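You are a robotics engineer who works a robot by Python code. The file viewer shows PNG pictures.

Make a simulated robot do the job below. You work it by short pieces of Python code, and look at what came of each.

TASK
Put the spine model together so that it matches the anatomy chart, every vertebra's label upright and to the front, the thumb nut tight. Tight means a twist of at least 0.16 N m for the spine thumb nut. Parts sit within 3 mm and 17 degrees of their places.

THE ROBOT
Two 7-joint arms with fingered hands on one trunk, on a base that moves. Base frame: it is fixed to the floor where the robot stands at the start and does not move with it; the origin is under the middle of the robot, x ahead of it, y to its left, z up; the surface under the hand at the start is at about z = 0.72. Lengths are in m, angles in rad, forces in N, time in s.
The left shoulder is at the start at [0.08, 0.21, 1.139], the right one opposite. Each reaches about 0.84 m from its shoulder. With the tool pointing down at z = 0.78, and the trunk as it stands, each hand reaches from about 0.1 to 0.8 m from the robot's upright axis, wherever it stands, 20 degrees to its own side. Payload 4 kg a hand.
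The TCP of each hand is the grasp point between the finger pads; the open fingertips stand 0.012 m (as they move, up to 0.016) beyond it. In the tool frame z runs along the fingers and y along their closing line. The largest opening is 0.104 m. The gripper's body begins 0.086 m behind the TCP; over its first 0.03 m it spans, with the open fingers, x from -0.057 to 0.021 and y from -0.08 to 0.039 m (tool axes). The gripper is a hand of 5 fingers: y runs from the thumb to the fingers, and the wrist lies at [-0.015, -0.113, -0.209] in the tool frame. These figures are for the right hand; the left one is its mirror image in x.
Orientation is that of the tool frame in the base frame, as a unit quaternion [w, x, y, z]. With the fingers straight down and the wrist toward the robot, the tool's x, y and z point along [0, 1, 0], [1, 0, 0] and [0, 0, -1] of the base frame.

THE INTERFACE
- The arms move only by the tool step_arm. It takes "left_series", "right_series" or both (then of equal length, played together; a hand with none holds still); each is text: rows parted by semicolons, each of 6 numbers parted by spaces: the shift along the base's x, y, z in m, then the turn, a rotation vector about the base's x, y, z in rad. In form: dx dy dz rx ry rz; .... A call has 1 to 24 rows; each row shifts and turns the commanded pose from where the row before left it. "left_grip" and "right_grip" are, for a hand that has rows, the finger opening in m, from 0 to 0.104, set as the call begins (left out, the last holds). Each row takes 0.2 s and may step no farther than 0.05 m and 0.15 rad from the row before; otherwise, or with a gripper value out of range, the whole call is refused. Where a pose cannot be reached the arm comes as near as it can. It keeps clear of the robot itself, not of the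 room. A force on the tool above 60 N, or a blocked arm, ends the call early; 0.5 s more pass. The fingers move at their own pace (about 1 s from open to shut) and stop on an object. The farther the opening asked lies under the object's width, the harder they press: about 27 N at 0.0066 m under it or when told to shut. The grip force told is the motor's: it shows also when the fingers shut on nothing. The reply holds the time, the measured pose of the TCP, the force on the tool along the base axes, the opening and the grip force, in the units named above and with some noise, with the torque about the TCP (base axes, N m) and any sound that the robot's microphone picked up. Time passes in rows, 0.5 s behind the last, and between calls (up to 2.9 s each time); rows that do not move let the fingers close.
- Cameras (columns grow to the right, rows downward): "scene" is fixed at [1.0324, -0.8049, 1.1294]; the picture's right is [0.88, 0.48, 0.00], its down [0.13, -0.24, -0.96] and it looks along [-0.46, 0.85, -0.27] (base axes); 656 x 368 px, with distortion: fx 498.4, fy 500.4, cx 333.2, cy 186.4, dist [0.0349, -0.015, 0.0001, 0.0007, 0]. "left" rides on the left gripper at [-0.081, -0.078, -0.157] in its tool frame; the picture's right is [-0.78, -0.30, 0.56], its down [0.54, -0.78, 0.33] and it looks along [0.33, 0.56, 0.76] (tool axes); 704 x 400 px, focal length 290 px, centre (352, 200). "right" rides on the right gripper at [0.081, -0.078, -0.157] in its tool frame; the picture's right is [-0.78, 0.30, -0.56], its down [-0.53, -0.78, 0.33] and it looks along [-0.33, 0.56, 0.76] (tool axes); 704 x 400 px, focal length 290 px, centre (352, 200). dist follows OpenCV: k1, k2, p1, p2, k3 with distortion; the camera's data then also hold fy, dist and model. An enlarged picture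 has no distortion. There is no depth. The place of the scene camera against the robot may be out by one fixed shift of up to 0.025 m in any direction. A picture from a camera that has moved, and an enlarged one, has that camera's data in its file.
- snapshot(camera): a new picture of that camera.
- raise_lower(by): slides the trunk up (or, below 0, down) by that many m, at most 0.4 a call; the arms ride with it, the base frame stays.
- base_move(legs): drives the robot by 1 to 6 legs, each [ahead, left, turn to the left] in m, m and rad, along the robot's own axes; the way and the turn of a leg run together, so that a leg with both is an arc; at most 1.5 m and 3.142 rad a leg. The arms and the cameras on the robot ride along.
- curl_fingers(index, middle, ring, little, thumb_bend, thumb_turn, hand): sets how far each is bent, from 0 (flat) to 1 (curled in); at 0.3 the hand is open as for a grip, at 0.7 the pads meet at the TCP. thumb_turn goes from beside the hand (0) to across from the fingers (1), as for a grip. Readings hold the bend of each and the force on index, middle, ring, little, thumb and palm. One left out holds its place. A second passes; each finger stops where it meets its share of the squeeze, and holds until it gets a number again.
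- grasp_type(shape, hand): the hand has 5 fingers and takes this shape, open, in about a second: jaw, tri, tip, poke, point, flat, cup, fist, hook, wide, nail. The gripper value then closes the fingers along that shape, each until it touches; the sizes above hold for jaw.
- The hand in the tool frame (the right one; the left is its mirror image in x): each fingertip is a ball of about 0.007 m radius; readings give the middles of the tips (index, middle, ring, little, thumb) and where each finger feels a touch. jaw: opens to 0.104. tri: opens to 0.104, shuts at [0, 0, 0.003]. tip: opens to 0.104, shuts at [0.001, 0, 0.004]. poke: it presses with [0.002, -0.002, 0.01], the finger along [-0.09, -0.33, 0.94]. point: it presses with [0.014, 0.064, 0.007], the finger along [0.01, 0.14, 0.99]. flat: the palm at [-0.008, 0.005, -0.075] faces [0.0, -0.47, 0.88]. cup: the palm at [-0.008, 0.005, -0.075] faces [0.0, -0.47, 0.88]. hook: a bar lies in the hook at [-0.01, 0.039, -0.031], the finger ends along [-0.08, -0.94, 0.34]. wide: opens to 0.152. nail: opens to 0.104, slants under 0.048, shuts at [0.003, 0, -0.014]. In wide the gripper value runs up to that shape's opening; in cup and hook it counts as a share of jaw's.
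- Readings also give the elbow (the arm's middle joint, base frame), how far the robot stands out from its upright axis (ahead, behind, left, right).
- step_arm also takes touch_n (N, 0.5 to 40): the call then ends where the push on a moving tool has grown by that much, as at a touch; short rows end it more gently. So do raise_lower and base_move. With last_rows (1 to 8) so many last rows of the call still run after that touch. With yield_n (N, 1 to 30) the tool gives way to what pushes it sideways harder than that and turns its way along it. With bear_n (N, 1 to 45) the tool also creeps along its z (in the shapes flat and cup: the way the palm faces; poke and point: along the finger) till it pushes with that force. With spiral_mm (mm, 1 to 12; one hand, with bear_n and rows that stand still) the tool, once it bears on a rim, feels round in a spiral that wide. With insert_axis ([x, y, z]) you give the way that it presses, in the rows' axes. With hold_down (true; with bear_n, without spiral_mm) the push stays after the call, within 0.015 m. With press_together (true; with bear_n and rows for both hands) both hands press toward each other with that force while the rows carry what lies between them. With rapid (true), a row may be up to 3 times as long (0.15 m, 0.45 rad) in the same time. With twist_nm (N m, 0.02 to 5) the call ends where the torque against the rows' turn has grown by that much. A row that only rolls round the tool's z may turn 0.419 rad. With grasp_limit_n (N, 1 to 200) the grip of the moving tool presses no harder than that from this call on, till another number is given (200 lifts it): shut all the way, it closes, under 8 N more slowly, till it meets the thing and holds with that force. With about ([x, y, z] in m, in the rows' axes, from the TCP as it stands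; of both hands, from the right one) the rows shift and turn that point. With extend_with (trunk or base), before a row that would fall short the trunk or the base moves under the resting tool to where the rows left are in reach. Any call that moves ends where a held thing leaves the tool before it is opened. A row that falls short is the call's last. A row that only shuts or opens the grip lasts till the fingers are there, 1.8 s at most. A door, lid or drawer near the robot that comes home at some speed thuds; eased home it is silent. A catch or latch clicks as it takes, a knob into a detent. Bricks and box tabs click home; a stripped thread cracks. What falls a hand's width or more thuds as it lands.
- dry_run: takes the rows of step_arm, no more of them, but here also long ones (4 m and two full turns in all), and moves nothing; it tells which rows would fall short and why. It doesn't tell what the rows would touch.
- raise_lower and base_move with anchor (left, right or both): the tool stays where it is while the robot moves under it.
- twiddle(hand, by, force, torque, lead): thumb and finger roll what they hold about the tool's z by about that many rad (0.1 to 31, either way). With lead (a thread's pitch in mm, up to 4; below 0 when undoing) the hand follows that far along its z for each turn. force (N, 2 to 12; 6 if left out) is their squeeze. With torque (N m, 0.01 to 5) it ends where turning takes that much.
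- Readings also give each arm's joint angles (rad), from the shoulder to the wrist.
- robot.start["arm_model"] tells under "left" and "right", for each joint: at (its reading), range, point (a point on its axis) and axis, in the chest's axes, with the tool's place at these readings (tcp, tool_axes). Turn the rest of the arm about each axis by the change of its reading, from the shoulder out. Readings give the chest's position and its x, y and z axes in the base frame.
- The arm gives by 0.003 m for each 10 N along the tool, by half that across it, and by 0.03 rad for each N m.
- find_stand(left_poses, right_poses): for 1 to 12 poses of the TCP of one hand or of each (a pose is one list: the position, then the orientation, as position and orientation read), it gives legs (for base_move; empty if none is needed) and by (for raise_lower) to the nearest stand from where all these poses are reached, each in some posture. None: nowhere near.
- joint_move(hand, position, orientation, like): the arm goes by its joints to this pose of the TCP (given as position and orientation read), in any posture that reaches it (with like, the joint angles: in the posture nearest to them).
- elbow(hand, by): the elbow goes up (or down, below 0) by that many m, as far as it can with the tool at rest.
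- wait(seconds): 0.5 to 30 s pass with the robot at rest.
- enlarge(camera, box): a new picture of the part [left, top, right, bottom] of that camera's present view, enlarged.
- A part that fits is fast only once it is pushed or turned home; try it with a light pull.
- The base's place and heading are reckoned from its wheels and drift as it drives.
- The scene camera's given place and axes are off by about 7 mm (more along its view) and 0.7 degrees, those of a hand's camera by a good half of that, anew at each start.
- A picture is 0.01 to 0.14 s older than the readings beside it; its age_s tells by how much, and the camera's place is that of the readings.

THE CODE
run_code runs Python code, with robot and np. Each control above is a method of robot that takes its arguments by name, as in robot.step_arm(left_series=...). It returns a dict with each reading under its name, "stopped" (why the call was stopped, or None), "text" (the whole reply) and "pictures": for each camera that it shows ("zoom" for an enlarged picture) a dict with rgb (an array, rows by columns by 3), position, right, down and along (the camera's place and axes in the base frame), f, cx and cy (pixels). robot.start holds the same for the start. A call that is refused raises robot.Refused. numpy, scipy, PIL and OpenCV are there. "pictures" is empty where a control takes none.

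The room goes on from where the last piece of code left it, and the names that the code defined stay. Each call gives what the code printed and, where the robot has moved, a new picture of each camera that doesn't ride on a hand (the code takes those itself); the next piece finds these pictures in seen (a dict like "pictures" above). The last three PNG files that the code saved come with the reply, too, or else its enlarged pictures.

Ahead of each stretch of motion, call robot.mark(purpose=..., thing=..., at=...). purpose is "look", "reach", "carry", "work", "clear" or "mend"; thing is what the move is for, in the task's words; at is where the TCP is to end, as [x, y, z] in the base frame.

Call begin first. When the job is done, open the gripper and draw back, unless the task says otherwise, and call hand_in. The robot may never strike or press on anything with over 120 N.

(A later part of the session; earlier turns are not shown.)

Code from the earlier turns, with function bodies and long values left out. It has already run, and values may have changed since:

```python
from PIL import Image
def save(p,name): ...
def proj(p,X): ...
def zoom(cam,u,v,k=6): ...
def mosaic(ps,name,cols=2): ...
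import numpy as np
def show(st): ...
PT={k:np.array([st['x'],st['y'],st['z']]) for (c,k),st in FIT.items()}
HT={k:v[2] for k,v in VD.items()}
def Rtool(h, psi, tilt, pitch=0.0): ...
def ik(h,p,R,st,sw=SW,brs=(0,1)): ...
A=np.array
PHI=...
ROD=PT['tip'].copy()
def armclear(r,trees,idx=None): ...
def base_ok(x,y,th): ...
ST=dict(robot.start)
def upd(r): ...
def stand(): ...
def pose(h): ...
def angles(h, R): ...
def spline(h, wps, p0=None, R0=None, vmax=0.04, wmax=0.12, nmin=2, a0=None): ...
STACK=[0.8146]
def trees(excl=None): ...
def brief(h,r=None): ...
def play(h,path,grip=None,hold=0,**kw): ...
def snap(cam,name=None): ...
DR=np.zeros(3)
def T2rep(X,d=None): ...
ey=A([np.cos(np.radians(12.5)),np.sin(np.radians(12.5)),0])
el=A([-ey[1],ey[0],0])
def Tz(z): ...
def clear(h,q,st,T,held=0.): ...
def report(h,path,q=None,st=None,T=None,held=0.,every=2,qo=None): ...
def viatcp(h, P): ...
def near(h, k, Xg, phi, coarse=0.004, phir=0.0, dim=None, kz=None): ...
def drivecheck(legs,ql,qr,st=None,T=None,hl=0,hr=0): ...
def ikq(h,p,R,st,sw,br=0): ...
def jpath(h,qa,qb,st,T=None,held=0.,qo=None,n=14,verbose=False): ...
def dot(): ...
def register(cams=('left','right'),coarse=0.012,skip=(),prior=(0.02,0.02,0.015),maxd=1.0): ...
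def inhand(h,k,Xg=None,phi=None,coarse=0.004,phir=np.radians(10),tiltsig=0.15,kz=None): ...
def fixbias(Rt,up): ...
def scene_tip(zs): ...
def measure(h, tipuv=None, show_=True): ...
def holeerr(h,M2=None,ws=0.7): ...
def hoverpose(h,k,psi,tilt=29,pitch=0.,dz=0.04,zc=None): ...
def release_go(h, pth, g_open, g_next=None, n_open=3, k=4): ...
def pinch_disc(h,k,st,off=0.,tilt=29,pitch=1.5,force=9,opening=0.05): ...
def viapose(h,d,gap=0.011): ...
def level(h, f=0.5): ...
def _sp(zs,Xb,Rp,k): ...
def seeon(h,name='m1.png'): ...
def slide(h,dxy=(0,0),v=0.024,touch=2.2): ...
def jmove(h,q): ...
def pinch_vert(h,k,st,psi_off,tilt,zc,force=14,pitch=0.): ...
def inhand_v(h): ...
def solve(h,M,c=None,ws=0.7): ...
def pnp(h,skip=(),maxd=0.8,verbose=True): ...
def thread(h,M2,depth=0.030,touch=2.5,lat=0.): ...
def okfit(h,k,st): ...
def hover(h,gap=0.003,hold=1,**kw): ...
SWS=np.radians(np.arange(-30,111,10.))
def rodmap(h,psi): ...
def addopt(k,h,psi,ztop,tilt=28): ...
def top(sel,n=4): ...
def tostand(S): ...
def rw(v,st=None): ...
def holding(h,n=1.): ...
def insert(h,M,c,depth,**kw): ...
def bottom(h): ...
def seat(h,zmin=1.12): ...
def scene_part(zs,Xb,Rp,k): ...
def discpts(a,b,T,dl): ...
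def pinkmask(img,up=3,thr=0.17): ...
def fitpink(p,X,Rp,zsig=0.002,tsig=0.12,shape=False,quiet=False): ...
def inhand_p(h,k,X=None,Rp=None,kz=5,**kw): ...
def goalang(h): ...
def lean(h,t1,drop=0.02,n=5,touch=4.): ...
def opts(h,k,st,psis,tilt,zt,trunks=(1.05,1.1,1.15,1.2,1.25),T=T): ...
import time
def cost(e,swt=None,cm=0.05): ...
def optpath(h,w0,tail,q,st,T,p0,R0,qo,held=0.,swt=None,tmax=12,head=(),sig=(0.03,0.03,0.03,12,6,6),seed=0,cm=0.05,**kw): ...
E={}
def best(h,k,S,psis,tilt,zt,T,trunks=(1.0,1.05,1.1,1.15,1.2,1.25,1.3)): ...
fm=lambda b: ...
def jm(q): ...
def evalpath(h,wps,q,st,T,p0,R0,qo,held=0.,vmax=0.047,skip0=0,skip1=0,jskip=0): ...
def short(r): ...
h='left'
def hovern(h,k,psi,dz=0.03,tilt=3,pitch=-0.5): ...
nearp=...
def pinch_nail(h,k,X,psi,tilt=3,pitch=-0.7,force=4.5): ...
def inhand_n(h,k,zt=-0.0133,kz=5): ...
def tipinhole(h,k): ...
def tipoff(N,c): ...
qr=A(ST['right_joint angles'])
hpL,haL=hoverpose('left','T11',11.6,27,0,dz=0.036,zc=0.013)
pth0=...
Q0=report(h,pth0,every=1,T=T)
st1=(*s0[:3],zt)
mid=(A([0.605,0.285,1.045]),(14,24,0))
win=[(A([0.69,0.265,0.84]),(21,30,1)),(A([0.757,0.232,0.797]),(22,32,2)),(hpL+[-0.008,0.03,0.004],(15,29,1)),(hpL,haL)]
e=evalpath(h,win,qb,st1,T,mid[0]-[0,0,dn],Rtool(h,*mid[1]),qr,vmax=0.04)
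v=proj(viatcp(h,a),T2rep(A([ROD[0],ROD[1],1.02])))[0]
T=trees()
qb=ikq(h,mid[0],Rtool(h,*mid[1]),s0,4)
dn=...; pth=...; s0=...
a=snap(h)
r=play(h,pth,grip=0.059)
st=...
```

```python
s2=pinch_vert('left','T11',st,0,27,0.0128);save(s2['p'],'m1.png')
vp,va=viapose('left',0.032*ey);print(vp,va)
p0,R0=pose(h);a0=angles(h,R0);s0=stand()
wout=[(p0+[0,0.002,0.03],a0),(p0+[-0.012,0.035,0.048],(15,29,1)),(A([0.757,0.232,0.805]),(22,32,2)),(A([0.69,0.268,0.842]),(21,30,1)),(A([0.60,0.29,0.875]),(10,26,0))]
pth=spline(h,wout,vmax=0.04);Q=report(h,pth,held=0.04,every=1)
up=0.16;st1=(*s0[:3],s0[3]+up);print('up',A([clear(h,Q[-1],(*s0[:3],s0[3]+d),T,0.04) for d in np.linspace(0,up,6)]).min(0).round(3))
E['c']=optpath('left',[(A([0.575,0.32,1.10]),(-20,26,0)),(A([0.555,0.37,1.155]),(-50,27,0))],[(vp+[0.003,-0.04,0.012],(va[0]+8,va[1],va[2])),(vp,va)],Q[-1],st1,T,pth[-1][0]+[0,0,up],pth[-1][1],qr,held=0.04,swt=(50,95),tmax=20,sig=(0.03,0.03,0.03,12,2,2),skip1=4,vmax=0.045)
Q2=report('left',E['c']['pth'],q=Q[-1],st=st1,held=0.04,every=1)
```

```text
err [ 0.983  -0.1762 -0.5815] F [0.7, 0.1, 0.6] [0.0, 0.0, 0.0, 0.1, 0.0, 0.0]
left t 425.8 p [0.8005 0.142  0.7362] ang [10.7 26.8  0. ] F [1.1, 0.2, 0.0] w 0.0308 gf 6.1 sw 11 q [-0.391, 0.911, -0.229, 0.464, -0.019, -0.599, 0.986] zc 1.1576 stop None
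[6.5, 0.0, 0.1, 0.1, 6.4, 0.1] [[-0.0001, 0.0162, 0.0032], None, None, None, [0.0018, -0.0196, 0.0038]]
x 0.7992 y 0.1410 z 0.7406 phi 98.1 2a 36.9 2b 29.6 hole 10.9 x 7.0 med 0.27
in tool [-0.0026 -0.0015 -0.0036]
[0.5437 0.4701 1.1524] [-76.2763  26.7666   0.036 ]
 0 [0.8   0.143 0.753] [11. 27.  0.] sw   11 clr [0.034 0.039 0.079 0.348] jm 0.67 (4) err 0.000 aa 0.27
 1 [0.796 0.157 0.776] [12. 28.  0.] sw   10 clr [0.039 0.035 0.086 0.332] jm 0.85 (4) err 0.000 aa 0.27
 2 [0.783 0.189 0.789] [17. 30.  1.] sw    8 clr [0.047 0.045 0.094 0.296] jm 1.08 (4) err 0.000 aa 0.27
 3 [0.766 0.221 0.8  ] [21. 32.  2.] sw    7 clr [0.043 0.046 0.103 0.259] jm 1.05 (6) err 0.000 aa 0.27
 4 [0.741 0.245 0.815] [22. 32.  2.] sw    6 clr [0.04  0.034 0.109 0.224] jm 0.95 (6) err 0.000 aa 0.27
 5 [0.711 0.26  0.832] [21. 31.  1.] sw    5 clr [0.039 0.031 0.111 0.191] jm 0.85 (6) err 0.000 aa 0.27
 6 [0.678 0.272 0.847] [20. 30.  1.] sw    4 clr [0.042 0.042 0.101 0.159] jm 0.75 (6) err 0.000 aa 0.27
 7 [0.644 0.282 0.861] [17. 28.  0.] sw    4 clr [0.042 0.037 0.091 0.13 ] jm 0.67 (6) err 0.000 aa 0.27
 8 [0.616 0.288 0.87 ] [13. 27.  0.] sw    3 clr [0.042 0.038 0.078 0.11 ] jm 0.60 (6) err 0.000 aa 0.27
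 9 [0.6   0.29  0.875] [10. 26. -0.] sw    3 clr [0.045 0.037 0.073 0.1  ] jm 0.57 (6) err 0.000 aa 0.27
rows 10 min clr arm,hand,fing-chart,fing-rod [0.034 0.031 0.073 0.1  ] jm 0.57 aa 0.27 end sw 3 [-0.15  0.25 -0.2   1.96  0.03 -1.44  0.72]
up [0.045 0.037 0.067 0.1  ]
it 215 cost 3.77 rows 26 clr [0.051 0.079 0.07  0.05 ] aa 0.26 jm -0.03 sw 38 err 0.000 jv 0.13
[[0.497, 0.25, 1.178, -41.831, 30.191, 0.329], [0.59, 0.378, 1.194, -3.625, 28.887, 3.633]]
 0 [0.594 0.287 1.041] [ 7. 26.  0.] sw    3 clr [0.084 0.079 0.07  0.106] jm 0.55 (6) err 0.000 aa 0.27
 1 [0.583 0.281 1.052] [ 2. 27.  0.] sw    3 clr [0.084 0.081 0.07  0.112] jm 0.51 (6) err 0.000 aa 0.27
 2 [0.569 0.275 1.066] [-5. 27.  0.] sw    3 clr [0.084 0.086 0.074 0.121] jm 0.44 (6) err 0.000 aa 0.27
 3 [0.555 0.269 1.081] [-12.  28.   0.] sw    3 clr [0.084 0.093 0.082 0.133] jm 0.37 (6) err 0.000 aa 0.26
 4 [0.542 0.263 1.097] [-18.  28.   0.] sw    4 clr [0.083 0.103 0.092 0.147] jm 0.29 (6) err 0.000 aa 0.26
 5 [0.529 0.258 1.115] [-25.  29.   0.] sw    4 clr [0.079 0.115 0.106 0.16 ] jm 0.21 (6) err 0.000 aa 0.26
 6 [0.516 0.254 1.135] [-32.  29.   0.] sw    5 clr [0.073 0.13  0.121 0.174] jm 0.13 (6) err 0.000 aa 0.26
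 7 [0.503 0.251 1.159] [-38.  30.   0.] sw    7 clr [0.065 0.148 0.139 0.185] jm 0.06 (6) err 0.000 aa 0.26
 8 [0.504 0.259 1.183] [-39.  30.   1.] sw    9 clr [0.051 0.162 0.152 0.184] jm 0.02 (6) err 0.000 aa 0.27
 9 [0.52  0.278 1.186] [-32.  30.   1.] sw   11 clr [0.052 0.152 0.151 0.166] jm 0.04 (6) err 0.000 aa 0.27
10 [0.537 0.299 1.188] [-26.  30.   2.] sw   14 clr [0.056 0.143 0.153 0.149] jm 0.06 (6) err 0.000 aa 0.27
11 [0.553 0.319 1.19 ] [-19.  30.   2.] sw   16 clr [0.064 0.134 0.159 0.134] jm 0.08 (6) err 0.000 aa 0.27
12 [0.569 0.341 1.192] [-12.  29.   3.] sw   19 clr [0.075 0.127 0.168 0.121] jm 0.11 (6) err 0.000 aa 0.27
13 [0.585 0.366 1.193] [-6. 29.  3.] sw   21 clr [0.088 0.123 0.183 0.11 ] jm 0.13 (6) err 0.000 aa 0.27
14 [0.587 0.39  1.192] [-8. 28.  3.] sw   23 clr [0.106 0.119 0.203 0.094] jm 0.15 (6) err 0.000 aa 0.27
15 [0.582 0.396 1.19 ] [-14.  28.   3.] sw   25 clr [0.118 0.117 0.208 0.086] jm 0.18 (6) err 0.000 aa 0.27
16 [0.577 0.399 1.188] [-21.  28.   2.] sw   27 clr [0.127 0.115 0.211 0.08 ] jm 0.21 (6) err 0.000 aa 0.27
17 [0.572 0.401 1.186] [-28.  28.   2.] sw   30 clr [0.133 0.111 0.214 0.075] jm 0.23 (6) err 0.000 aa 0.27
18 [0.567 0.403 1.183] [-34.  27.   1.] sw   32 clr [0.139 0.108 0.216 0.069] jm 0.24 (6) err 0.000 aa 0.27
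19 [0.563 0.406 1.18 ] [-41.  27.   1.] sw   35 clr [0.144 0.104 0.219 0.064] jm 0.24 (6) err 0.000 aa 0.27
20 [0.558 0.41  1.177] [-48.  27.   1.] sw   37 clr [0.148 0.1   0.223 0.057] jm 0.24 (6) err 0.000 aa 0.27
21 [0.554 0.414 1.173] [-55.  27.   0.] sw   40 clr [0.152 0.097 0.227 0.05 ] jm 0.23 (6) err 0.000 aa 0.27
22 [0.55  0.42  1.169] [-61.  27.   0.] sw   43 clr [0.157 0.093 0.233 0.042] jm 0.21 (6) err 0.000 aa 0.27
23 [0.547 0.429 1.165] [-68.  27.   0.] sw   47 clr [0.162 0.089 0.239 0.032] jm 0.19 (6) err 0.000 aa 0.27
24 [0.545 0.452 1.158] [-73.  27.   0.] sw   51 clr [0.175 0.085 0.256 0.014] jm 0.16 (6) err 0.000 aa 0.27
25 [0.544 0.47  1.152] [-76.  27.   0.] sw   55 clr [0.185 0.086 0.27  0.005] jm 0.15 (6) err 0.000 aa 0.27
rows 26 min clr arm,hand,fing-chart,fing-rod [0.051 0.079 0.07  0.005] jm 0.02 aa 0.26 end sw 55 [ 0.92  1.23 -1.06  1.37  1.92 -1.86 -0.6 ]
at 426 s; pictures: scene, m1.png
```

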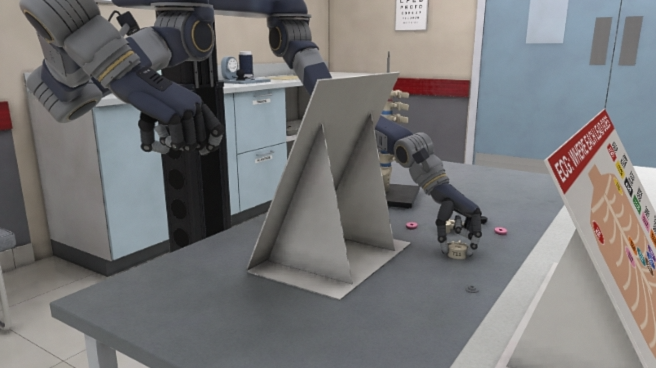

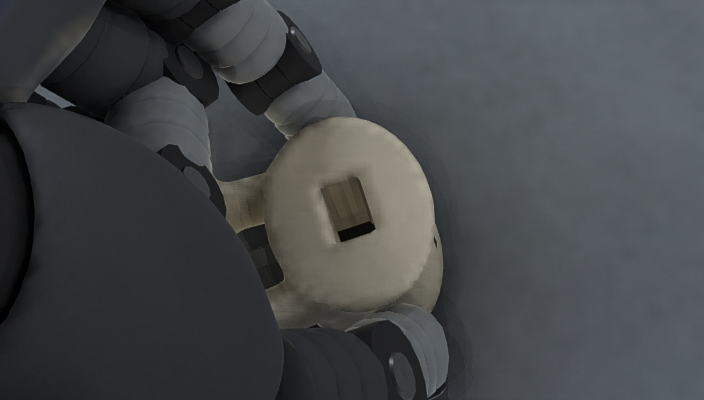

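```python
for up in (0.16,0.22):
    st1=(*s0[:3],s0[3]+up)
    for tgt,sw in (((vp,va),70),((vp+[0.005,-0.02,0.012],va),70),((vp+[0.008,-0.05,0.02],va+[10,0,0]),70)):
        qb=ikq(h,tgt[0],Rtool(h,*tgt[1]),st1,sw);print(up,qb.round(2),'jm %.2f'%jm(qb).min(),jpath(h,Q[-1],qb,st1,T,0.04,qr))
st1=(*s0[:3],s0[3]+0.19);qb=ikq(h,vp,Rtool(h,*va),st1,68);print(jpath(h,Q[-1],qb,st1,T,0.04,qr,n=12,verbose=True))
```

```text
0.16 [ 0.99  1.38 -1.27  1.37  2.1  -1.72 -0.67] jm 0.29 clr [0.025 0.071 0.037 0.005] aa 0.27 dev 0.07 sink 0.000 len 0.31 dq 2.07
0.16 [ 0.94  1.4  -1.26  1.37  2.11 -1.69 -0.62] jm 0.31 clr [0.025 0.07  0.034 0.022] aa 0.27 dev 0.08 sink 0.000 len 0.31 dq 2.08
0.16 [ 0.96  1.4  -1.25  1.49  2.08 -1.54 -0.41] jm 0.47 clr [0.031 0.079 0.033 0.045] aa 0.27 dev 0.10 sink 0.000 len 0.30 dq 2.05
0.22 [ 1.    1.27 -1.36  1.36  2.01 -1.65 -0.76] jm 0.36 clr [0.064 0.08  0.052 0.005] aa 0.27 dev 0.05 sink 0.000 len 0.29 dq 1.98
0.22 [ 0.95  1.29 -1.34  1.37  2.02 -1.63 -0.71] jm 0.38 clr [0.065 0.092 0.051 0.022] aa 0.27 dev 0.06 sink 0.000 len 0.28 dq 2.00
0.22 [ 0.98  1.29 -1.35  1.49  1.99 -1.47 -0.5 ] jm 0.53 clr [0.069 0.098 0.053 0.045] aa 0.27 dev 0.08 sink 0.000 len 0.28 dq 1.96
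[0.6   0.29  1.065] [10. 26. -0.] [0.095 0.093 0.074 0.115]
[0.603 0.267 1.08 ] [-1. 26. -0.] [0.084 0.097 0.055 0.147]
[0.604 0.254 1.093] [-12.  26.  -1.] [0.069 0.087 0.046 0.164]
[0.603 0.251 1.105] [-22.  24.  -2.] [0.055 0.086 0.046 0.171]
[0.6   0.256 1.113] [-32.  22.  -2.] [0.044 0.092 0.055 0.168]
[0.596 0.271 1.118] [-42.  20.  -1.] [0.044 0.102 0.07  0.157]
[0.59  0.293 1.121] [-51.  19.   0.] [0.057 0.117 0.092 0.139]
[0.583 0.322 1.124] [-58.  18.   2.] [0.08  0.129 0.12  0.117]
[0.575 0.355 1.127] [-65.  20.   3.] [0.109 0.106 0.151 0.091]
[0.566 0.392 1.132] [-70.  22.   3.] [0.14  0.087 0.187 0.061]
[0.555 0.431 1.141] [-74.  24.   2.] [0.172 0.077 0.227 0.026]
[0.544 0.47  1.152] [-76.  27.   0.] [0.206 0.086 0.27  0.005]
clr [0.044 0.077 0.046 0.005] aa 0.27 dev 0.06 sink 0.000 len 0.29 dq 2.00
at 426 s; pictures: none, as the robot has not moved
```

```python
robot.mark(purpose='carry',thing='T11 vertebra',at=[float(x) for x in T2rep(A([ROD[0],ROD[1],STACK[0]+0.017]))])
r=play(h,pth);print(ST[h+'_finger forces'])
if not short(r) and holding(h):
    s0=stand();q=A(ST['left_joint angles']);c=A([clear(h,q,(*s0[:3],s0[3]+d),T,0.04) for d in np.linspace(0,0.22,8)]).min(0);print('up',c)
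    if c.min()>0.025:
        r=upd(robot.raise_lower(by=0.22));s0=stand()
        qb=ikq(h,vp+[0.003,-0.006,0.004],Rtool(h,*va),s0,70);print(jpath(h,ST['left_joint angles'],qb,s0,T,0.04,qr))
        r=jmove(h,qb);print(ST[h+'_finger forces'])
        if not short(r): s=inhand_v(h);M=measure(h)
```

```text
left t 428.3 p [0.6003 0.2908 0.875 ] ang [10.2 26.4 -0.2] F [-0.5, -0.1, 0.0] w 0.031 gf 14.3 sw 2 q [-0.148, 0.236, -0.171, 1.974, 0.042, -1.426, 0.698] zc 1.1581 stop None
[12.7, 0.0, 0.1, 0.1, 12.6, 0.1]
up [0.0417 0.0305 0.0731 0.0945]
clr [0.064 0.084 0.055 0.011] aa 0.27 dev 0.05 sink 0.000 len 0.28 dq 1.97
left t 434.8 p [0.5467 0.4656 1.1574] ang [-75.9  27.   -0. ] F [0.1, 0.4, -0.7] w 0.0304 gf 14.3 sw 74 q [1.007, 1.321, -1.412, 1.351, 2.072, -1.613, -0.778] zc 1.3792 stop None
dq [ 0.02  0.04 -0.06 -0.    0.06  0.03 -0.03]
[12.4, 0.0, 0.0, 0.0, 12.3, 0.1]
moved in hand: -0.13 -0.50 mm, -2.6 deg; size 1.006 0.995
scene: bottom over tip 16.7 mm, right of tip 31.25 mm, slope 2.00 deg, tip moved 0.3 px | by hand: 16.0, 32.47
tip predicted at [171. 129.] in the crop
at 435 s; pictures: scene, m1.png
```

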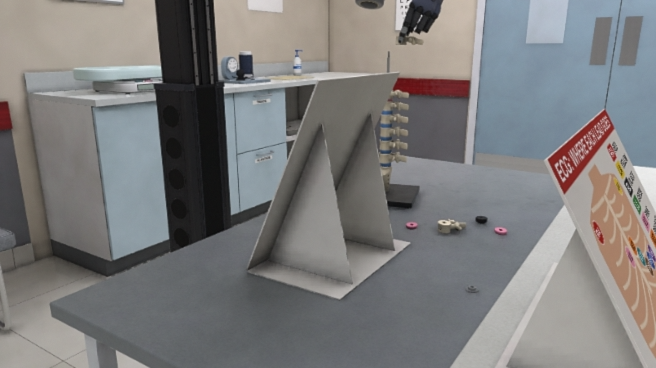

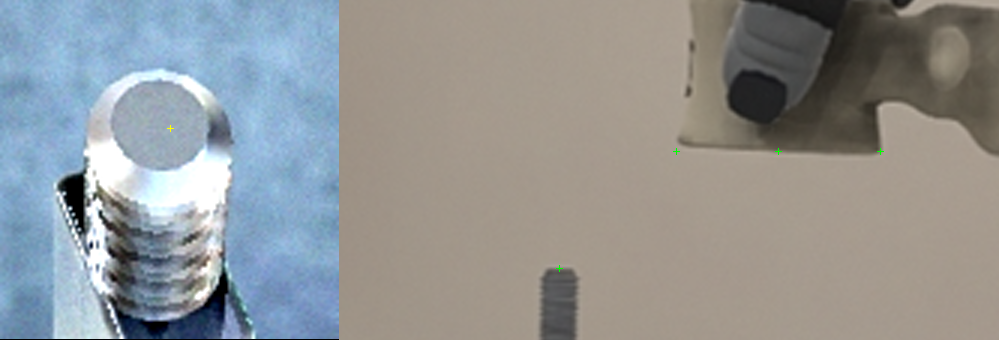

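```python
M['sl']=2.4;r=insert(h,M,(160,125),0.029)
```

```text
tip [0.5116 0.4647 1.1241] vs expected [ 0.3 -0.5 -0.7] scene disagrees by 0.29 mm
turn deg [ 0.9 -2.2  2.2]
left t 436.0 p [0.5133 0.4634 1.1435] ang [-73.7  24.3   0.2] F [0.1, 0.8, -0.4] w 0.0304 gf 13.9 sw 72 q [1.143, 1.264, -1.438, 1.553, 1.998, -1.543, -0.717] zc 1.3793 stop None
err mm [ 0.3 -0.7 -0.3] [12.3, 0.0, 0.0, 0.0, 12.3, 0.0]
scene: bottom over tip 3.0 mm, right of tip -0.25 mm, slope 0.00 deg, tip moved 0.3 px | by hand: 2.0, 0.46
tip predicted at [171. 126.] in the crop
correct mm [0.19 0.07]
left t 438.6 p [0.5134 0.4629 1.1119] ang [-73.7  24.3   0.2] F [-0.9, 0.0, -0.9] w 0.0304 gf 13.9 sw 73 q [1.15, 1.22, -1.494, 1.532, 1.962, -1.504, -0.768] zc 1.3767 stop None
hole - tip mm [ -0.09  -0.57 -28.88] [12.5, 0.1, 0.1, 0.1, 12.5, 0.0]
at 439 s; pictures: scene, m1.png
```

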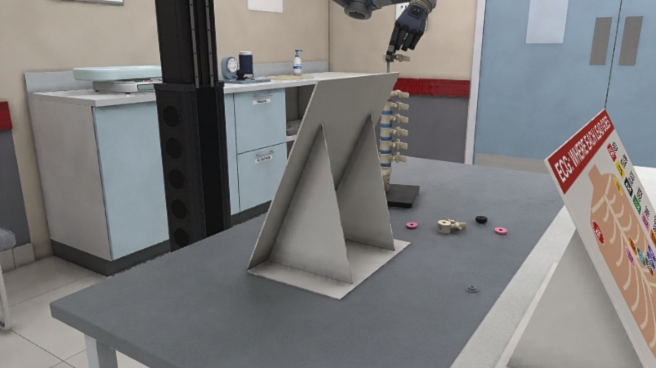

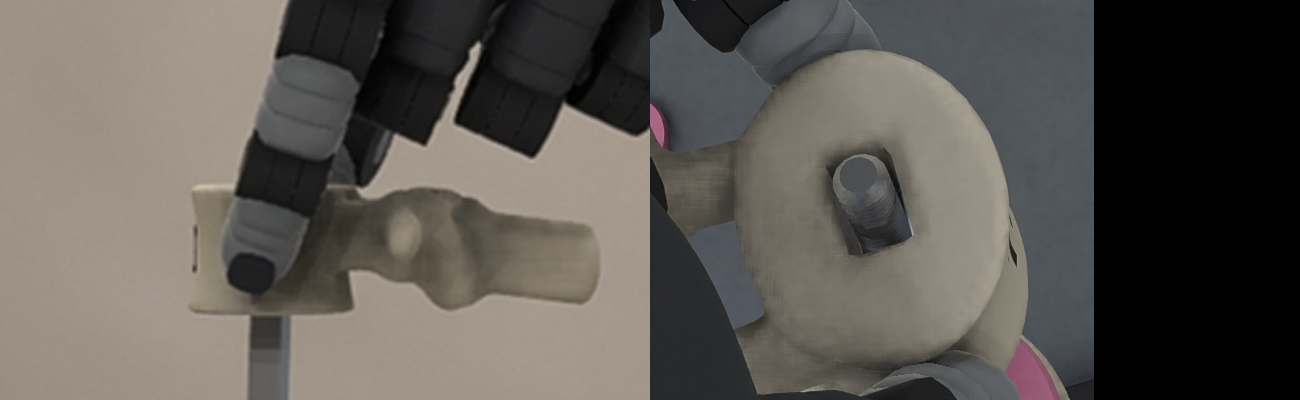

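```python
r=seat(h)
```

```text
trunk None [-0.2, 0.4, -0.4] [12.7, 0.1, 0.0, 0.0, 12.5, 0.0]
F [-0.2, 0.4, -0.4] gap 0.00949972606515237
left t 441.4 p [0.514  0.4618 1.0459] ang [-73.8  24.3   0.2] F [-0.5, -0.3, 0.9] w 0.0304 gf 14.2 sw 73 q [1.152, 1.201, -1.511, 1.522, 1.943, -1.492, -0.787] zc 1.3218 stop stopped in row 5 (left hand): the force on the tool changed by as much as was asked; the commanded pose now lies on the row's line, as far along as the tool got
bottom 1.0296, stack 1.0305 [12.7, 0.1, 0.0, 0.1, 12.9, 0.1]
at 441 s; pictures: scene, m1.png
```

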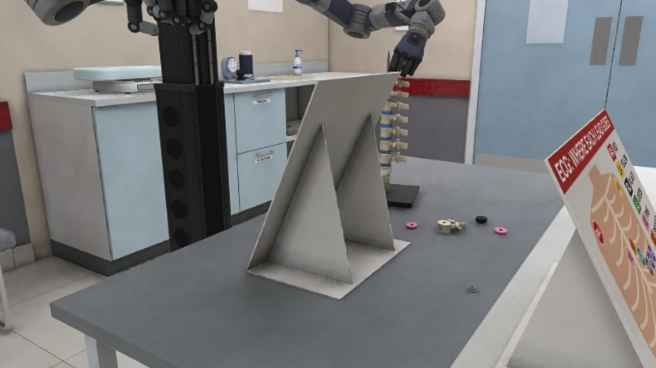

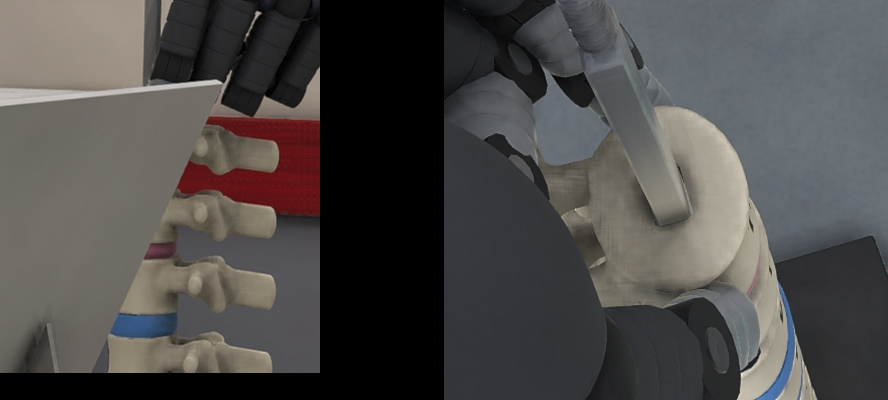

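```python
STACK[0]=1.0513;T=Tz(1.09);t0=time.time()
TR=(1.0,1.05,1.1,1.15,1.2,1.25,1.3)
for S in [(x,y,np.radians(t)) for y in (0.36,0.42,0.48,0.54) for x,t in ((0.18,-15),(0.21,-20),(0.21,-35),(0.24,-20))]:
    if not base_ok(*S): print(np.round(S,2),'no room');continue
    print(np.round(S,2),'p2L',fm(best('left','p2',S,[-85],3,0.714,T)),'T10L',fm(best('left','T10',S,[-46],27,0.737,T)),'p3L',fm(best('left','p3',S,[-66.5],3,0.714,T)),'rodL',fm(best('left','rod',S,[-77],27,1.1,T,(1.25,1.3,1.35))),fm(best('left','rod',S,[-77],3,1.12,T,(1.25,1.3,1.35))),'T9R',fm(best('right','T9',S,[-107],27,0.736,T)),'rodR',fm(best('right','rod',S,[102],27,1.13,T,(1.25,1.3,1.35,1.4))),'nutL',fm(best('left','nut',S,[-90,-60,-30],0,0.728,T)),'nutR',fm(best('right','nut',S,[-60,-30,0,20],0,0.728,T)))
print(time.time()-t0)
```

```text
[ 0.18  0.36 -0.26] p2L 0.61/-85/1.00 T10L 1.20/-46/1.00 p3L 0.48/-66/1.00 rodL 1.20/-77/1.25 0.61/-77/1.25 T9R 0.84/-107/1.30 rodR 1.20/102/1.25 nutL 1.20/-60/1.00 nutR 1.20/0/1.10
[ 0.21  0.36 -0.35] p2L 0.73/-85/1.00 T10L 1.04/-46/1.05 p3L 0.52/-66/1.00 rodL 0.74/-77/1.25 0.13/-77/1.25 T9R 0.85/-107/1.30 rodR 1.20/102/1.25 nutL 1.20/-60/1.00 nutR 1.20/0/1.10
[ 0.21  0.36 -0.61] p2L 0.60/-85/1.25 T10L 0.62/-46/1.30 p3L 0.42/-66/1.30 rodL 0.20/-77/1.25 -0.03/-77/1.25 T9R 0.88/-107/1.30 rodR 1.20/102/1.30 nutL 1.05/-60/1.30 nutR 0.88/20/1.00
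[ 0.24  0.36 -0.35] p2L 0.84/-85/1.25 T10L 0.93/-46/1.25 p3L 0.59/-66/1.25 rodL 0.46/-77/1.25 -0.18/-77/1.25 T9R 0.88/-107/1.30 rodR 1.20/102/1.25 nutL 1.20/-60/1.20 nutR 1.20/0/1.10
[ 0.18  0.42 -0.26] p2L 0.79/-85/1.00 T10L 1.20/-46/1.00 p3L 1.05/-66/1.00 rodL 1.20/-77/1.25 0.58/-77/1.25 T9R 0.68/-107/1.30 rodR 1.20/102/1.25 nutL 1.20/-90/1.00 nutR 1.20/-30/1.10
[ 0.21  0.42 -0.35] p2L 1.13/-85/1.00 T10L 1.20/-46/1.00 p3L 1.20/-66/1.00 rodL 0.95/-77/1.35 0.05/-77/1.25 T9R 0.63/-107/1.30 rodR 1.20/102/1.25 nutL 1.20/-90/1.00 nutR 1.20/0/1.10
[ 0.21  0.42 -0.61] p2L 0.86/-85/1.25 T10L 1.13/-46/1.25 p3L 0.83/-66/1.25 rodL 0.20/-77/1.30 -0.33/-77/1.25 T9R 0.76/-107/1.30 rodR 1.20/102/1.30 nutL 1.20/-90/1.25 nutR 1.18/0/1.05
[ 0.24  0.42 -0.35] p2L 1.12/-85/1.00 T10L 1.20/-46/1.00 p3L 1.17/-66/1.00 rodL 0.59/-77/1.35 -0.28/-77/1.25 T9R 0.56/-107/1.30 rodR 1.20/102/1.25 nutL 1.20/-90/1.00 nutR 1.20/0/1.15
[ 0.18  0.48 -0.26] p2L 0.84/-85/1.00 T10L 1.20/-46/1.00 p3L 0.82/-66/1.00 rodL 1.20/-77/1.25 0.76/-77/1.25 T9R 0.20/-107/1.00 rodR 1.20/102/1.30 nutL 1.20/-90/1.00 nutR 1.20/-30/1.10
[ 0.21  0.48 -0.35] p2L 1.20/-85/1.00 T10L 1.20/-46/1.00 p3L 1.20/-66/1.00 rodL 1.03/-77/1.35 0.20/-77/1.25 T9R 0.20/-107/1.20 rodR 1.20/102/1.30 nutL 1.20/-90/1.00 nutR 1.20/-30/1.15
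[ 0.21  0.48 -0.61] p2L 1.20/-85/1.00 T10L 1.20/-46/1.00 p3L 1.20/-66/1.00 rodL 0.46/-77/1.35 -0.35/-77/1.25 T9R 0.51/-107/1.30 rodR 1.20/102/1.35 nutL 1.20/-90/1.00 nutR 1.20/0/1.05
[ 0.24  0.48 -0.35] p2L 1.20/-85/1.00 T10L 1.20/-46/1.00 p3L 1.20/-66/1.00 rodL 0.68/-77/1.35 -0.08/-77/1.25 T9R 0.20/-107/1.15 rodR 1.20/102/1.25 nutL 1.20/-90/1.00 nutR 1.20/-30/1.20
[ 0.18  0.54 -0.26] p2L 0.78/-85/1.00 T10L 1.20/-46/1.00 p3L    -    rodL 1.20/-77/1.25 1.11/-77/1.25 T9R 0.20/-107/1.05 rodR 1.20/102/1.35 nutL 1.20/-60/1.00 nutR 1.20/-30/1.05
[ 0.21  0.54 -0.35] p2L 1.20/-85/1.00 T10L 1.20/-46/1.00 p3L 1.20/-66/1.00 rodL 1.20/-77/1.35 0.60/-77/1.25 T9R 0.20/-107/1.10 rodR 1.20/102/1.30 nutL 1.20/-90/1.00 nutR 1.20/-30/1.10
[ 0.21  0.54 -0.61] p2L 1.20/-85/1.00 T10L 1.20/-46/1.00 p3L 1.20/-66/1.00 rodL 0.62/-77/1.35 -0.07/-77/1.25 T9R 0.22/-107/1.15 rodR 1.20/102/1.35 nutL 1.20/-90/1.00 nutR 1.20/0/1.05
[ 0.24  0.54 -0.35] p2L 1.20/-85/1.00 T10L 1.20/-46/1.00 p3L 1.20/-66/1.00 rodL 0.95/-77/1.35 0.35/-77/1.25 T9R 0.20/-107/1.10 rodR 1.20/102/1.30 nutL 1.20/-90/1.00 nutR 1.20/-60/1.15
1.8204319477081299
at 441 s; pictures: none, as the robot has not moved
```

```python
for S in [(x,y,np.radians(t)) for y in (0.03,0.10,0.16,0.22) for x,t in ((0.16,-15),(0.19,-25),(0.19,-5),(0.19,15),(0.22,-10))]:
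    if not base_ok(*S): print(np.round(S,2),'no room');continue
    print(np.round(S,2),'colL',fm(best('left','collar',S,[-75,-60,-45,-30,-15],0,0.714,T)),'colR',fm(best('right','collar',S,[0,20,40,60,80],0,0.714,T)),'T9L',fm(best('left','T9',S,[73],27,0.736,T)),'T9R',fm(best('right','T9',S,[-107],27,0.736,T)),'rodL',fm(best('left','rod',S,[-77],27,1.13,T,(1.25,1.3,1.35,1.4,1.45))),'up',fm(best('left','rod',S,[-77,-40,0,30],0,1.13,T,(1.25,1.3,1.35,1.4))),'rodR',fm(best('right','rod',S,[102],27,1.13,T,(1.25,1.3,1.35,1.4))),'nutL',fm(best('left','nut',S,[-60,-30,0,20,40],0,0.728,T)))
```

```text
[ 0.16  0.03 -0.26] no room
[ 0.19  0.03 -0.44] no room
[ 0.19  0.03 -0.09] colL 0.78/-60/1.00 colR 0.97/40/1.00 T9L 0.20/73/1.10 T9R 0.20/-107/1.00 rodL 0.65/-77/1.45 up 0.41/30/1.40 rodR    -    nutL 1.20/0/1.25
[0.19 0.03 0.26] colL 0.20/-15/1.05 colR 1.20/40/1.00 T9L 0.20/73/1.10 T9R 0.22/-107/1.15 rodL 0.68/-77/1.45 up 1.20/-77/1.35 rodR    -    nutL 1.20/20/1.15
[ 0.22  0.03 -0.17] colL 1.20/-75/1.00 colR 1.20/60/1.00 T9L 0.20/73/1.10 T9R 0.20/-107/1.00 rodL 0.37/-77/1.45 up 0.20/-77/1.25 rodR    -    nutL 1.20/0/1.25
[ 0.16  0.1  -0.26] colL 1.02/-60/1.00 colR 0.06/0/1.10 T9L 0.20/73/1.15 T9R 0.27/-107/1.15 rodL 0.45/-77/1.45 up 0.20/-77/1.25 rodR    -    nutL 1.20/20/1.20
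[ 0.19  0.1  -0.44] colL 1.20/-75/1.00 colR 0.20/0/1.05 T9L 0.31/73/1.05 T9R 0.28/-107/1.15 rodL 0.20/-77/1.25 up 0.20/-77/1.25 rodR    -    nutL 1.20/0/1.30
[ 0.19  0.1  -0.09] colL 0.94/-60/1.00 colR 0.58/40/1.00 T9L 0.20/73/1.15 T9R 0.54/-107/1.20 rodL 1.07/-77/1.45 up 0.20/-77/1.35 rodR    -    nutL 1.20/20/1.15
[0.19 0.1  0.26] colL    -    colR 1.20/60/1.00 T9L 0.20/73/1.00 T9R 0.88/-107/1.25 rodL 1.18/-77/1.45 up 1.20/-77/1.30 rodR 1.20/102/1.25 nutL 1.20/20/1.15
[ 0.22  0.1  -0.17] colL 1.20/-75/1.00 colR 0.80/40/1.00 T9L 0.30/73/1.10 T9R 0.54/-107/1.20 rodL 0.24/-77/1.45 up 0.20/-77/1.25 rodR    -    nutL 1.20/20/1.20
[ 0.16  0.16 -0.26] colL 1.01/-45/1.00 colR 0.08/20/1.10 T9L 0.44/73/1.30 T9R 0.91/-107/1.25 rodL 0.47/-77/1.45 up 0.20/-77/1.25 rodR    -    nutL 1.20/20/1.15
[ 0.19  0.16 -0.44] colL 1.20/-75/1.05 colR 0.20/20/1.05 T9L 0.45/73/1.30 T9R 0.92/-107/1.25 rodL 0.20/-77/1.25 up 0.20/-77/1.25 rodR    -    nutL 1.20/20/1.25
[ 0.19  0.16 -0.09] colL 0.85/-45/1.00 colR 0.20/0/1.25 T9L 0.56/73/1.30 T9R 0.88/-107/1.25 rodL 1.14/-77/1.45 up 0.27/-77/1.30 rodR 0.82/102/1.30 nutL 1.20/40/1.15
[0.19 0.16 0.26] colL    -    colR 0.64/60/1.00 T9L 0.80/73/1.30 T9R 1.20/-107/1.30 rodL 1.20/-77/1.40 up 1.20/-77/1.25 rodR 1.20/102/1.25 nutL 1.20/40/1.10
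[ 0.22  0.16 -0.17] colL 1.13/-75/1.00 colR 0.28/40/1.00 T9L 0.63/73/1.30 T9R 0.88/-107/1.25 rodL 0.28/-77/1.45 up 0.20/-77/1.25 rodR 0.95/102/1.30 nutL 1.20/20/1.20
[ 0.16  0.22 -0.26] colL 0.48/-30/1.00 colR 0.03/20/1.10 T9L 0.79/73/1.30 T9R 1.20/-107/1.30 rodL 0.64/-77/1.45 up 0.20/-77/1.30 rodR 0.38/102/1.30 nutL 1.20/40/1.15
[ 0.19  0.22 -0.44] colL 0.95/-75/1.00 colR 0.18/20/1.05 T9L 0.73/73/1.30 T9R 1.20/-107/1.30 rodL 0.20/-77/1.25 up 0.20/-77/1.25 rodR 0.14/102/1.30 nutL 1.20/40/1.20
[ 0.19  0.22 -0.09] colL 0.10/-30/1.00 colR 0.14/60/1.10 T9L 0.84/73/1.30 T9R 1.18/-107/1.30 rodL 1.20/-77/1.35 up 0.58/-77/1.30 rodR 1.20/102/1.25 nutL 1.11/40/1.15
[0.19 0.22 0.26] colL    -    colR 0.19/80/1.15 T9L 0.93/73/1.30 T9R 1.19/-107/1.30 rodL 1.20/-77/1.30 up 1.20/-77/1.25 rodR 1.20/102/1.25 nutL 1.01/40/1.10
[ 0.22  0.22 -0.17] colL 0.81/-60/1.00 colR 0.20/20/1.25 T9L 0.87/73/1.30 T9R 1.20/-107/1.30 rodL 0.48/-77/1.45 up 0.20/-77/1.30 rodR 1.20/102/1.25 nutL 1.11/40/1.15
at 441 s; pictures: none, as the robot has not moved
```

```python
def score2(h,p,R,st,T):
    r=ik(h,p,R,st,SWS,(0,))
    if r is None: return -1,0,0
    s0=min((0.6-r['d'])/0.03,(r['d']-0.17)/0.08,1.5);s=np.minimum(np.minimum(armclear(r,T)/0.045,r['mg']/0.3),s0);sw=np.degrees(r['sw']);s=np.where((sw>=55)&(sw<=100),s,-1)
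    s3=np.minimum(np.minimum(s[:-2],s[1:-1]),s[2:]);i=s3.argmax();return s3[i],sw[i+1],r['d']
def best2(h,k,S,ps,tilt,zt,T,trunks):
    R=Rtool(h,ps-np.degrees(DR[2]),tilt);p=T2rep(A([*(PT[k][:2] if k!='rod' else ROD[:2]),zt]))
    return ' '.join('%.1f'%max(score2(h,p,R,(*S,z),T)[0],0) for z in trunks)
print(np.degrees(SWS).round(0))
for S in [(x,y,np.radians(t)) for y in (0.48,0.54,0.60) for x,t in ((0.20,-8),(0.22,-10),(0.22,-18),(0.24,-5),(0.24,-14))]:
    if not base_ok(*S): print(np.round(S,2),'no room');continue
    lo=(1.05,1.15,1.25);hi=(1.15,1.25,1.35,1.45)
    print(np.round(S,2),'p2',best2('left','p2',S,-85,3,0.714,T,lo),'| T10',best2('left','T10',S,-46,27,0.737,T,lo),'| p3',best2('left','p3',S,-66.5,3,0.714,T,lo),'| rod27',best2('left','rod',S,-77,25,1.12,T,hi),'| rod3',best2('left','rod',S,-77,3,1.11,T,hi),'| nut',best2('left','nut',S,-60,0,0.73,T,lo))
```

```text
[-30. -20. -10.   0.  10.  20.  30.  40.  50.  60.  70.  80.  90. 100. 110.]
[ 0.2   0.48 -0.14] p2 0.7 0.5 0.0 | T10 1.5 1.5 0.0 | p3 0.2 0.0 0.0 | rod27 1.5 1.5 1.5 1.5 | rod3 1.1 0.8 0.7 1.2 | nut 1.5 1.5 0.5
[ 0.22  0.48 -0.17] p2 1.0 0.7 0.3 | T10 1.5 1.5 0.8 | p3 1.1 0.1 0.0 | rod27 1.4 1.2 1.2 1.5 | rod3 1.1 0.5 0.4 0.9 | nut 1.5 1.5 1.3
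[ 0.22  0.48 -0.31] p2 1.2 1.0 0.7 | T10 1.5 1.5 1.5 | p3 1.5 1.0 0.0 | rod27 1.4 0.9 0.9 1.3 | rod3 0.9 0.2 0.0 0.6 | nut 1.5 1.5 1.5
[ 0.24  0.48 -0.09] p2 1.0 0.8 0.3 | T10 1.5 1.5 0.7 | p3 1.0 0.0 0.0 | rod27 1.4 1.3 1.2 1.5 | rod3 1.0 0.6 0.5 0.9 | nut 1.5 1.5 1.2
[ 0.24  0.48 -0.24] p2 1.3 1.1 0.7 | T10 1.5 1.5 1.5 | p3 1.5 1.1 0.0 | rod27 1.3 0.8 0.8 1.3 | rod3 0.8 0.1 0.0 0.5 | nut 1.5 1.5 1.5
[ 0.2   0.54 -0.14] p2 0.6 0.3 0.0 | T10 1.5 0.8 0.0 | p3 0.0 0.0 0.0 | rod27 1.5 1.5 1.5 1.5 | rod3 1.1 1.2 1.1 1.5 | nut 1.5 1.3 0.0
[ 0.22  0.54 -0.17] p2 0.9 0.6 0.0 | T10 1.5 1.5 0.0 | p3 0.2 0.0 0.0 | rod27 1.4 1.5 1.5 1.5 | rod3 1.0 0.9 0.8 1.2 | nut 1.5 1.5 0.5
[ 0.22  0.54 -0.31] p2 1.2 1.0 0.5 | T10 1.5 1.5 0.7 | p3 1.2 0.2 0.0 | rod27 1.4 1.1 1.1 1.5 | rod3 0.9 0.6 0.5 0.9 | nut 1.5 1.5 1.4
[ 0.24  0.54 -0.09] p2 0.9 0.6 0.0 | T10 1.5 1.4 0.0 | p3 0.1 0.0 0.0 | rod27 1.5 1.5 1.5 1.5 | rod3 1.0 1.0 0.9 1.3 | nut 1.5 1.5 0.4
[ 0.24  0.54 -0.24] p2 1.2 1.0 0.5 | T10 1.5 1.5 0.7 | p3 1.2 0.2 0.0 | rod27 1.4 1.1 1.1 1.5 | rod3 0.9 0.6 0.5 0.9 | nut 1.5 1.5 1.4
[ 0.2   0.6  -0.14] p2 0.3 0.0 0.0 | T10 0.6 0.0 0.0 | p3 0.0 0.0 0.0 | rod27 1.4 1.5 1.5 1.5 | rod3 1.1 1.5 1.5 1.5 | nut 1.2 0.2 0.0
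[ 0.22  0.6  -0.17] p2 0.7 0.3 0.0 | T10 1.4 0.3 0.0 | p3 0.0 0.0 0.0 | rod27 1.5 1.5 1.5 1.5 | rod3 1.0 1.5 1.4 1.5 | nut 1.5 1.0 0.0
[ 0.22  0.6  -0.31] p2 1.0 0.8 0.0 | T10 1.5 1.3 0.0 | p3 0.1 0.0 0.0 | rod27 1.5 1.5 1.5 1.5 | rod3 0.9 1.1 1.0 1.4 | nut 1.5 1.5 0.4
[ 0.24  0.6  -0.09] p2 0.7 0.1 0.0 | T10 1.2 0.2 0.0 | p3 0.0 0.0 0.0 | rod27 1.4 1.5 1.5 1.5 | rod3 1.0 1.5 1.5 1.5 | nut 1.5 0.9 0.0
[ 0.24  0.6  -0.24] p2 1.1 0.8 0.0 | T10 1.5 1.2 0.0 | p3 0.1 0.0 0.0 | rod27 1.5 1.5 1.5 1.5 | rod3 0.9 1.1 1.0 1.4 | nut 1.5 1.5 0.4
at 441 s; pictures: none, as the robot has not moved
```

```python
T=trees();p0,R0=pose(h);a0=angles(h,R0)
wps1=[(p0+[0,0,0.028]+0.004*ey,a0),(p0+[0,0,0.043]+0.035*ey+0.005*el,a0+[0,-2,0]),(p0+[0,0,0.047]+0.06*ey+0.01*el,a0+[2,-6,0])]
pth=spline(h,wps1,vmax=0.04);Q=report(h,pth,every=1)
N2=(0.22,0.53,np.radians(-18));legs=tostand(N2);print(legs);print(drivecheck(legs,Q[-1],ST['right_joint angles']))
```

```text
 0 [0.515 0.462 1.062] [-74.  24.   0.] sw   73 clr [0.143 0.012 0.255 0.004] jm 0.51 (6) err 0.000 aa 0.27
 1 [0.531 0.468 1.084] [-74.  24.   0.] sw   73 clr [0.163 0.034 0.258 0.015] jm 0.47 (6) err 0.000 aa 0.27
 2 [0.558 0.479 1.091] [-73.  21.   0.] sw   73 clr [0.18  0.059 0.262 0.038] jm 0.47 (6) err 0.000 aa 0.27
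 3 [0.57  0.485 1.093] [-72.  18.   0.] sw   73 clr [0.186 0.069 0.265 0.04 ] jm 0.49 (6) err 0.000 aa 0.27
rows 4 min clr arm,hand,fing-chart,fing-rod [0.143 0.012 0.255 0.004] jm 0.47 aa 0.27 end sw 73 [ 1.05  1.32 -1.39  1.39  1.98 -1.51 -0.8 ]
[[0.05576748708150475, 0.2860523697213765, -0.3181677663694884]]
end [ 0.224  0.528 -0.338  1.322] base ok True left [0.197 0.078 0.274 0.043] right [0.305 0.194 0.175 0.545]
None
at 441 s; pictures: none, as the robot has not moved
```

```python
robot.mark(purpose='clear',thing='T11 vertebra',at=[float(x) for x in pth[-1][0]])
r=release_go(h,pth,0.055)
if not short(r):
    robot.mark(purpose='reach',thing='pink disc',at=[float(x) for x in T2rep(A([*PT['p2'][:2],0.745]))])
    r=upd(robot.base_move(legs=[[float(x) for x in l] for l in tostand(N2)]));print(r['stopped'],stand());brief('left');brief('right')
    register(coarse=0.016)
    mosaic([np.asarray(snap('left')['rgb']),np.asarray(snap('right')['rgb'])],'m1.png')
```

```text
left t 444.3 p [0.5695 0.4849 1.0929] ang [-72.   18.6   0.5] F [0.2, 0.5, -0.8] w 0.0554 gf 0.1 sw 73 q [1.063, 1.326, -1.389, 1.388, 1.979, -1.527, -0.808] zc 1.3215 stop None
None (0.2222, 0.5279, -0.339, 1.3211)
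left t 446.8 p [0.7236 0.606  1.0928] ang [-89.9  18.6   0.4] F [0.4, 0.7, -1.0] w 0.0554 gf 0.0 sw 73 q [1.063, 1.326, -1.388, 1.386, 1.979, -1.529, -0.81] zc 1.3211 stop None
right t 446.8 p [ 0.4084 -0.1069  1.1444] ang [ 1.9 15.  -0.2] F [0.3, -0.1, 0.3] w 0.0448 gf 0.0 sw 53 q [1.56, 1.288, -0.984, 1.124, 1.705, -1.702, -0.735] zc 1.3211 stop None
left T10 d [ 1.6 -0.2] dphi -1.1; left p2 d [ 1.8 -0.5] dphi 0.7; right T9 d [ 0.9 -1.2] dphi 0.4; 
drift [-0.0038  0.01    0.0216] res mm [ 0.2  0.1  0.3 -0.  -0.6 -0.1]
at 447 s; pictures: scene, dot.png, m1.png
```

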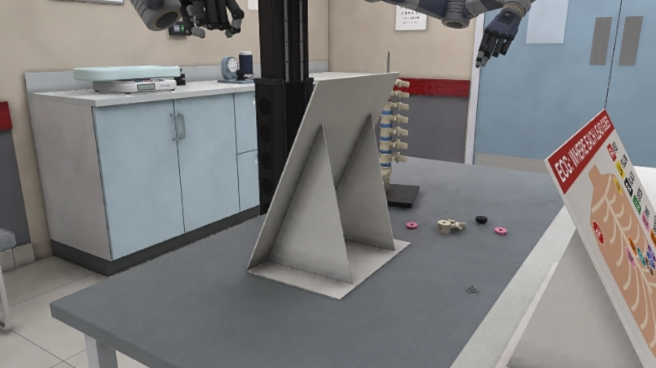

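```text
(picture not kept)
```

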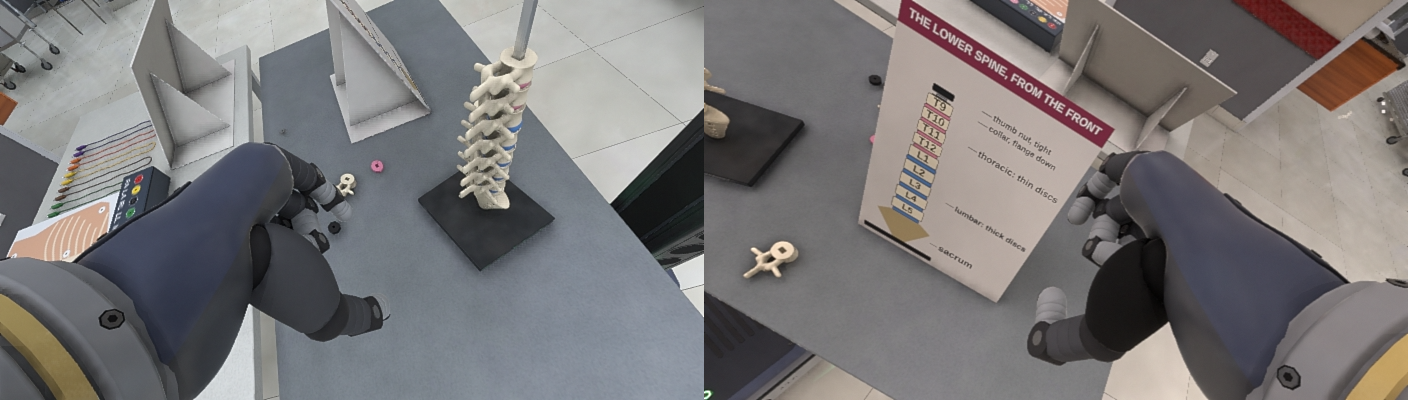

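```python
a=snap('left');v=proj(viatcp('left',a),T2rep(A([ROD[0]+0.01,ROD[1],0.97])))[0];save(zoom('left',v[0],v[1],2.5),'m1.png')
s0=stand();T=trees();qa=A(ST['left_joint angles']);qr=A(ST['right_joint angles']);p0,R0=pose(h)
for zt in (1.08,1.12):
    dn=s0[3]-zt;st1=(*s0[:3],zt)
    print('down',A([clear(h,qa,(*s0[:3],s0[3]-d),T) for d in np.linspace(0,dn,6)]).min(0).round(3),clear('right',qr,st1,T).round(3))
    hp,ha=hovern(h,'p2',-84.8)
    pth=spline(h,[(A([0.70,0.45,0.84]),(-87,12,0)),(hp+[0.008,0.03,0.025],(ha[0],5,-0.5)),(hp,ha)],p0=p0-[0,0,dn],R0=R0,vmax=0.045)
    Q=report(h,pth+[(hp-[0,0,0.015],Rtool(h,*ha)),(hp-[0,0,0.03],Rtool(h,*ha))],st=st1,every=2)
```

```text
down [0.163 0.173 0.385 0.17 ] [0.212 0.108 0.095 0.537]
 0 [0.721 0.586 0.851] [-89.  18.   0.] sw   73 clr [0.163 0.161 0.385 0.158] jm 0.53 (6) err 0.000 aa 0.27
 2 [0.709 0.508 0.847] [-88.  15.   0.] sw   74 clr [0.163 0.116 0.31  0.133] jm 0.71 (6) err 0.000 aa 0.27
 4 [0.695 0.422 0.834] [-87.  11.  -0.] sw   76 clr [0.139 0.045 0.233 0.119] jm 0.84 (2) err 0.000 aa 0.27
 6 [0.68  0.343 0.799] [-86.   7.  -0.] sw   78 clr [0.094 0.042 0.174 0.135] jm 0.86 (2) err 0.000 aa 0.27
 8 [0.666 0.278 0.756] [-86.   4.  -0.] sw   80 clr [0.065 0.058 0.109 0.159] jm 0.90 (2) err 0.000 aa 0.27
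10 [0.662 0.264 0.728] [-86.   3.  -0.] sw   80 clr [0.056 0.068 0.095 0.174] jm 0.94 (2) err 0.000 aa 0.27
11 [0.662 0.264 0.713] [-86.   3.  -0.] sw   80 clr [0.055 0.068 0.095 0.177] jm 0.94 (3) err 0.000 aa 0.27
rows 12 min clr arm,hand,fing-chart,fing-rod [0.055 0.033 0.095 0.119] jm 0.53 aa 0.27 end sw 80 [ 0.17  1.19 -1.63  1.19  1.39 -0.74 -0.17]
down [0.171 0.173 0.384 0.17 ] [0.242 0.124 0.111 0.537]
 0 [0.721 0.589 0.887] [-90.  18.   0.] sw   73 clr [0.171 0.162 0.382 0.159] jm 0.53 (6) err 0.000 aa 0.27
 2 [0.711 0.521 0.866] [-88.  15.   0.] sw   73 clr [0.171 0.128 0.319 0.134] jm 0.71 (6) err 0.000 aa 0.27
 4 [0.699 0.446 0.839] [-87.  12.  -0.] sw   74 clr [0.155 0.061 0.254 0.119] jm 0.89 (6) err 0.000 aa 0.27
 6 [0.686 0.373 0.809] [-86.   9.  -0.] sw   76 clr [0.107 0.034 0.195 0.128] jm 0.94 (2) err 0.000 aa 0.27
 8 [0.672 0.303 0.773] [-86.   5.  -0.] sw   77 clr [0.072 0.046 0.134 0.147] jm 0.97 (2) err 0.000 aa 0.27
10 [0.662 0.264 0.743] [-86.   3.  -0.] sw   78 clr [0.053 0.068 0.095 0.169] jm 0.95 (3) err 0.000 aa 0.27
12 [0.662 0.264 0.713] [-86.   3.  -0.] sw   78 clr [0.05  0.068 0.095 0.177] jm 0.94 (3) err 0.000 aa 0.27
rows 13 min clr arm,hand,fing-chart,fing-rod [0.05  0.034 0.095 0.119] jm 0.53 aa 0.27 end sw 78 [ 0.15  1.1  -1.62  1.11  1.37 -0.69 -0.24]
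at 447 s; pictures: m1.png
```

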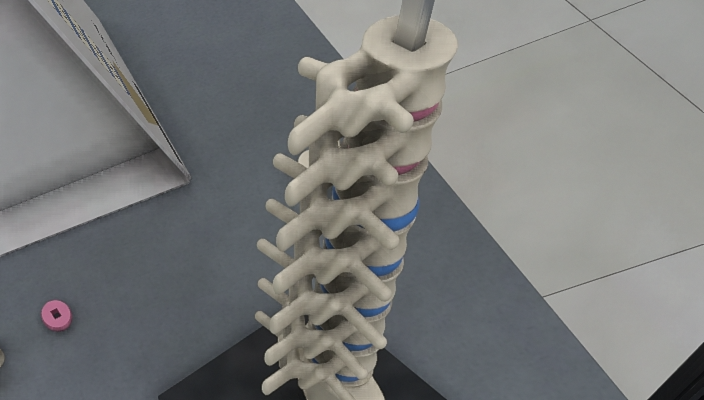

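```python
hp,ha=hovern(h,'p2',-84.8);dn=s0[3]-1.10
r=upd(robot.grasp_type(shape='nail',hand='left'))
r=upd(robot.raise_lower(by=-float(dn)))
pth=spline(h,[(A([0.72,0.44,0.835]),(-87,15,0)),(hp+[0.018,0.035,0.028],(ha[0],7,-0.5)),(hp,ha)],vmax=0.045);Q=report(h,pth,every=0)
r=play(h,pth,grip=0.045)
if not short(r):
    st=nearp(h,'p2',T2rep(A([*PT['p2'][:2],0.7266])),np.radians(PHI['p2'])-DR[2]);Image.fromarray(st['im']).save('m1.png');print(clear(h,ST['left_joint angles'],stand(),T))
```

```text
rows 11 min clr arm,hand,fing-chart,fing-rod [0.056 0.057 0.095 0.14 ] jm 0.52 aa 0.27 end sw 81 [ 0.18  1.21 -1.63  1.2   1.4  -0.75 -0.15]
left t 454.0 p [0.6629 0.2618 0.7423] ang [-86.1   2.9  -0.6] F [-0.1, 1.1, 0.5] w 0.0452 gf 0.0 sw 81 q [0.194, 1.218, -1.634, 1.229, 1.393, -0.749, -0.141] zc 1.0985 stop None
top [0.6607 0.2631 0.7254] phi 4.4 normal deg [ 0.  -0.1] med sil 0.27 hole 0.39 []
[0.0571 0.0637 0.0987 0.1661]
at 454 s; pictures: scene, m1.png
```

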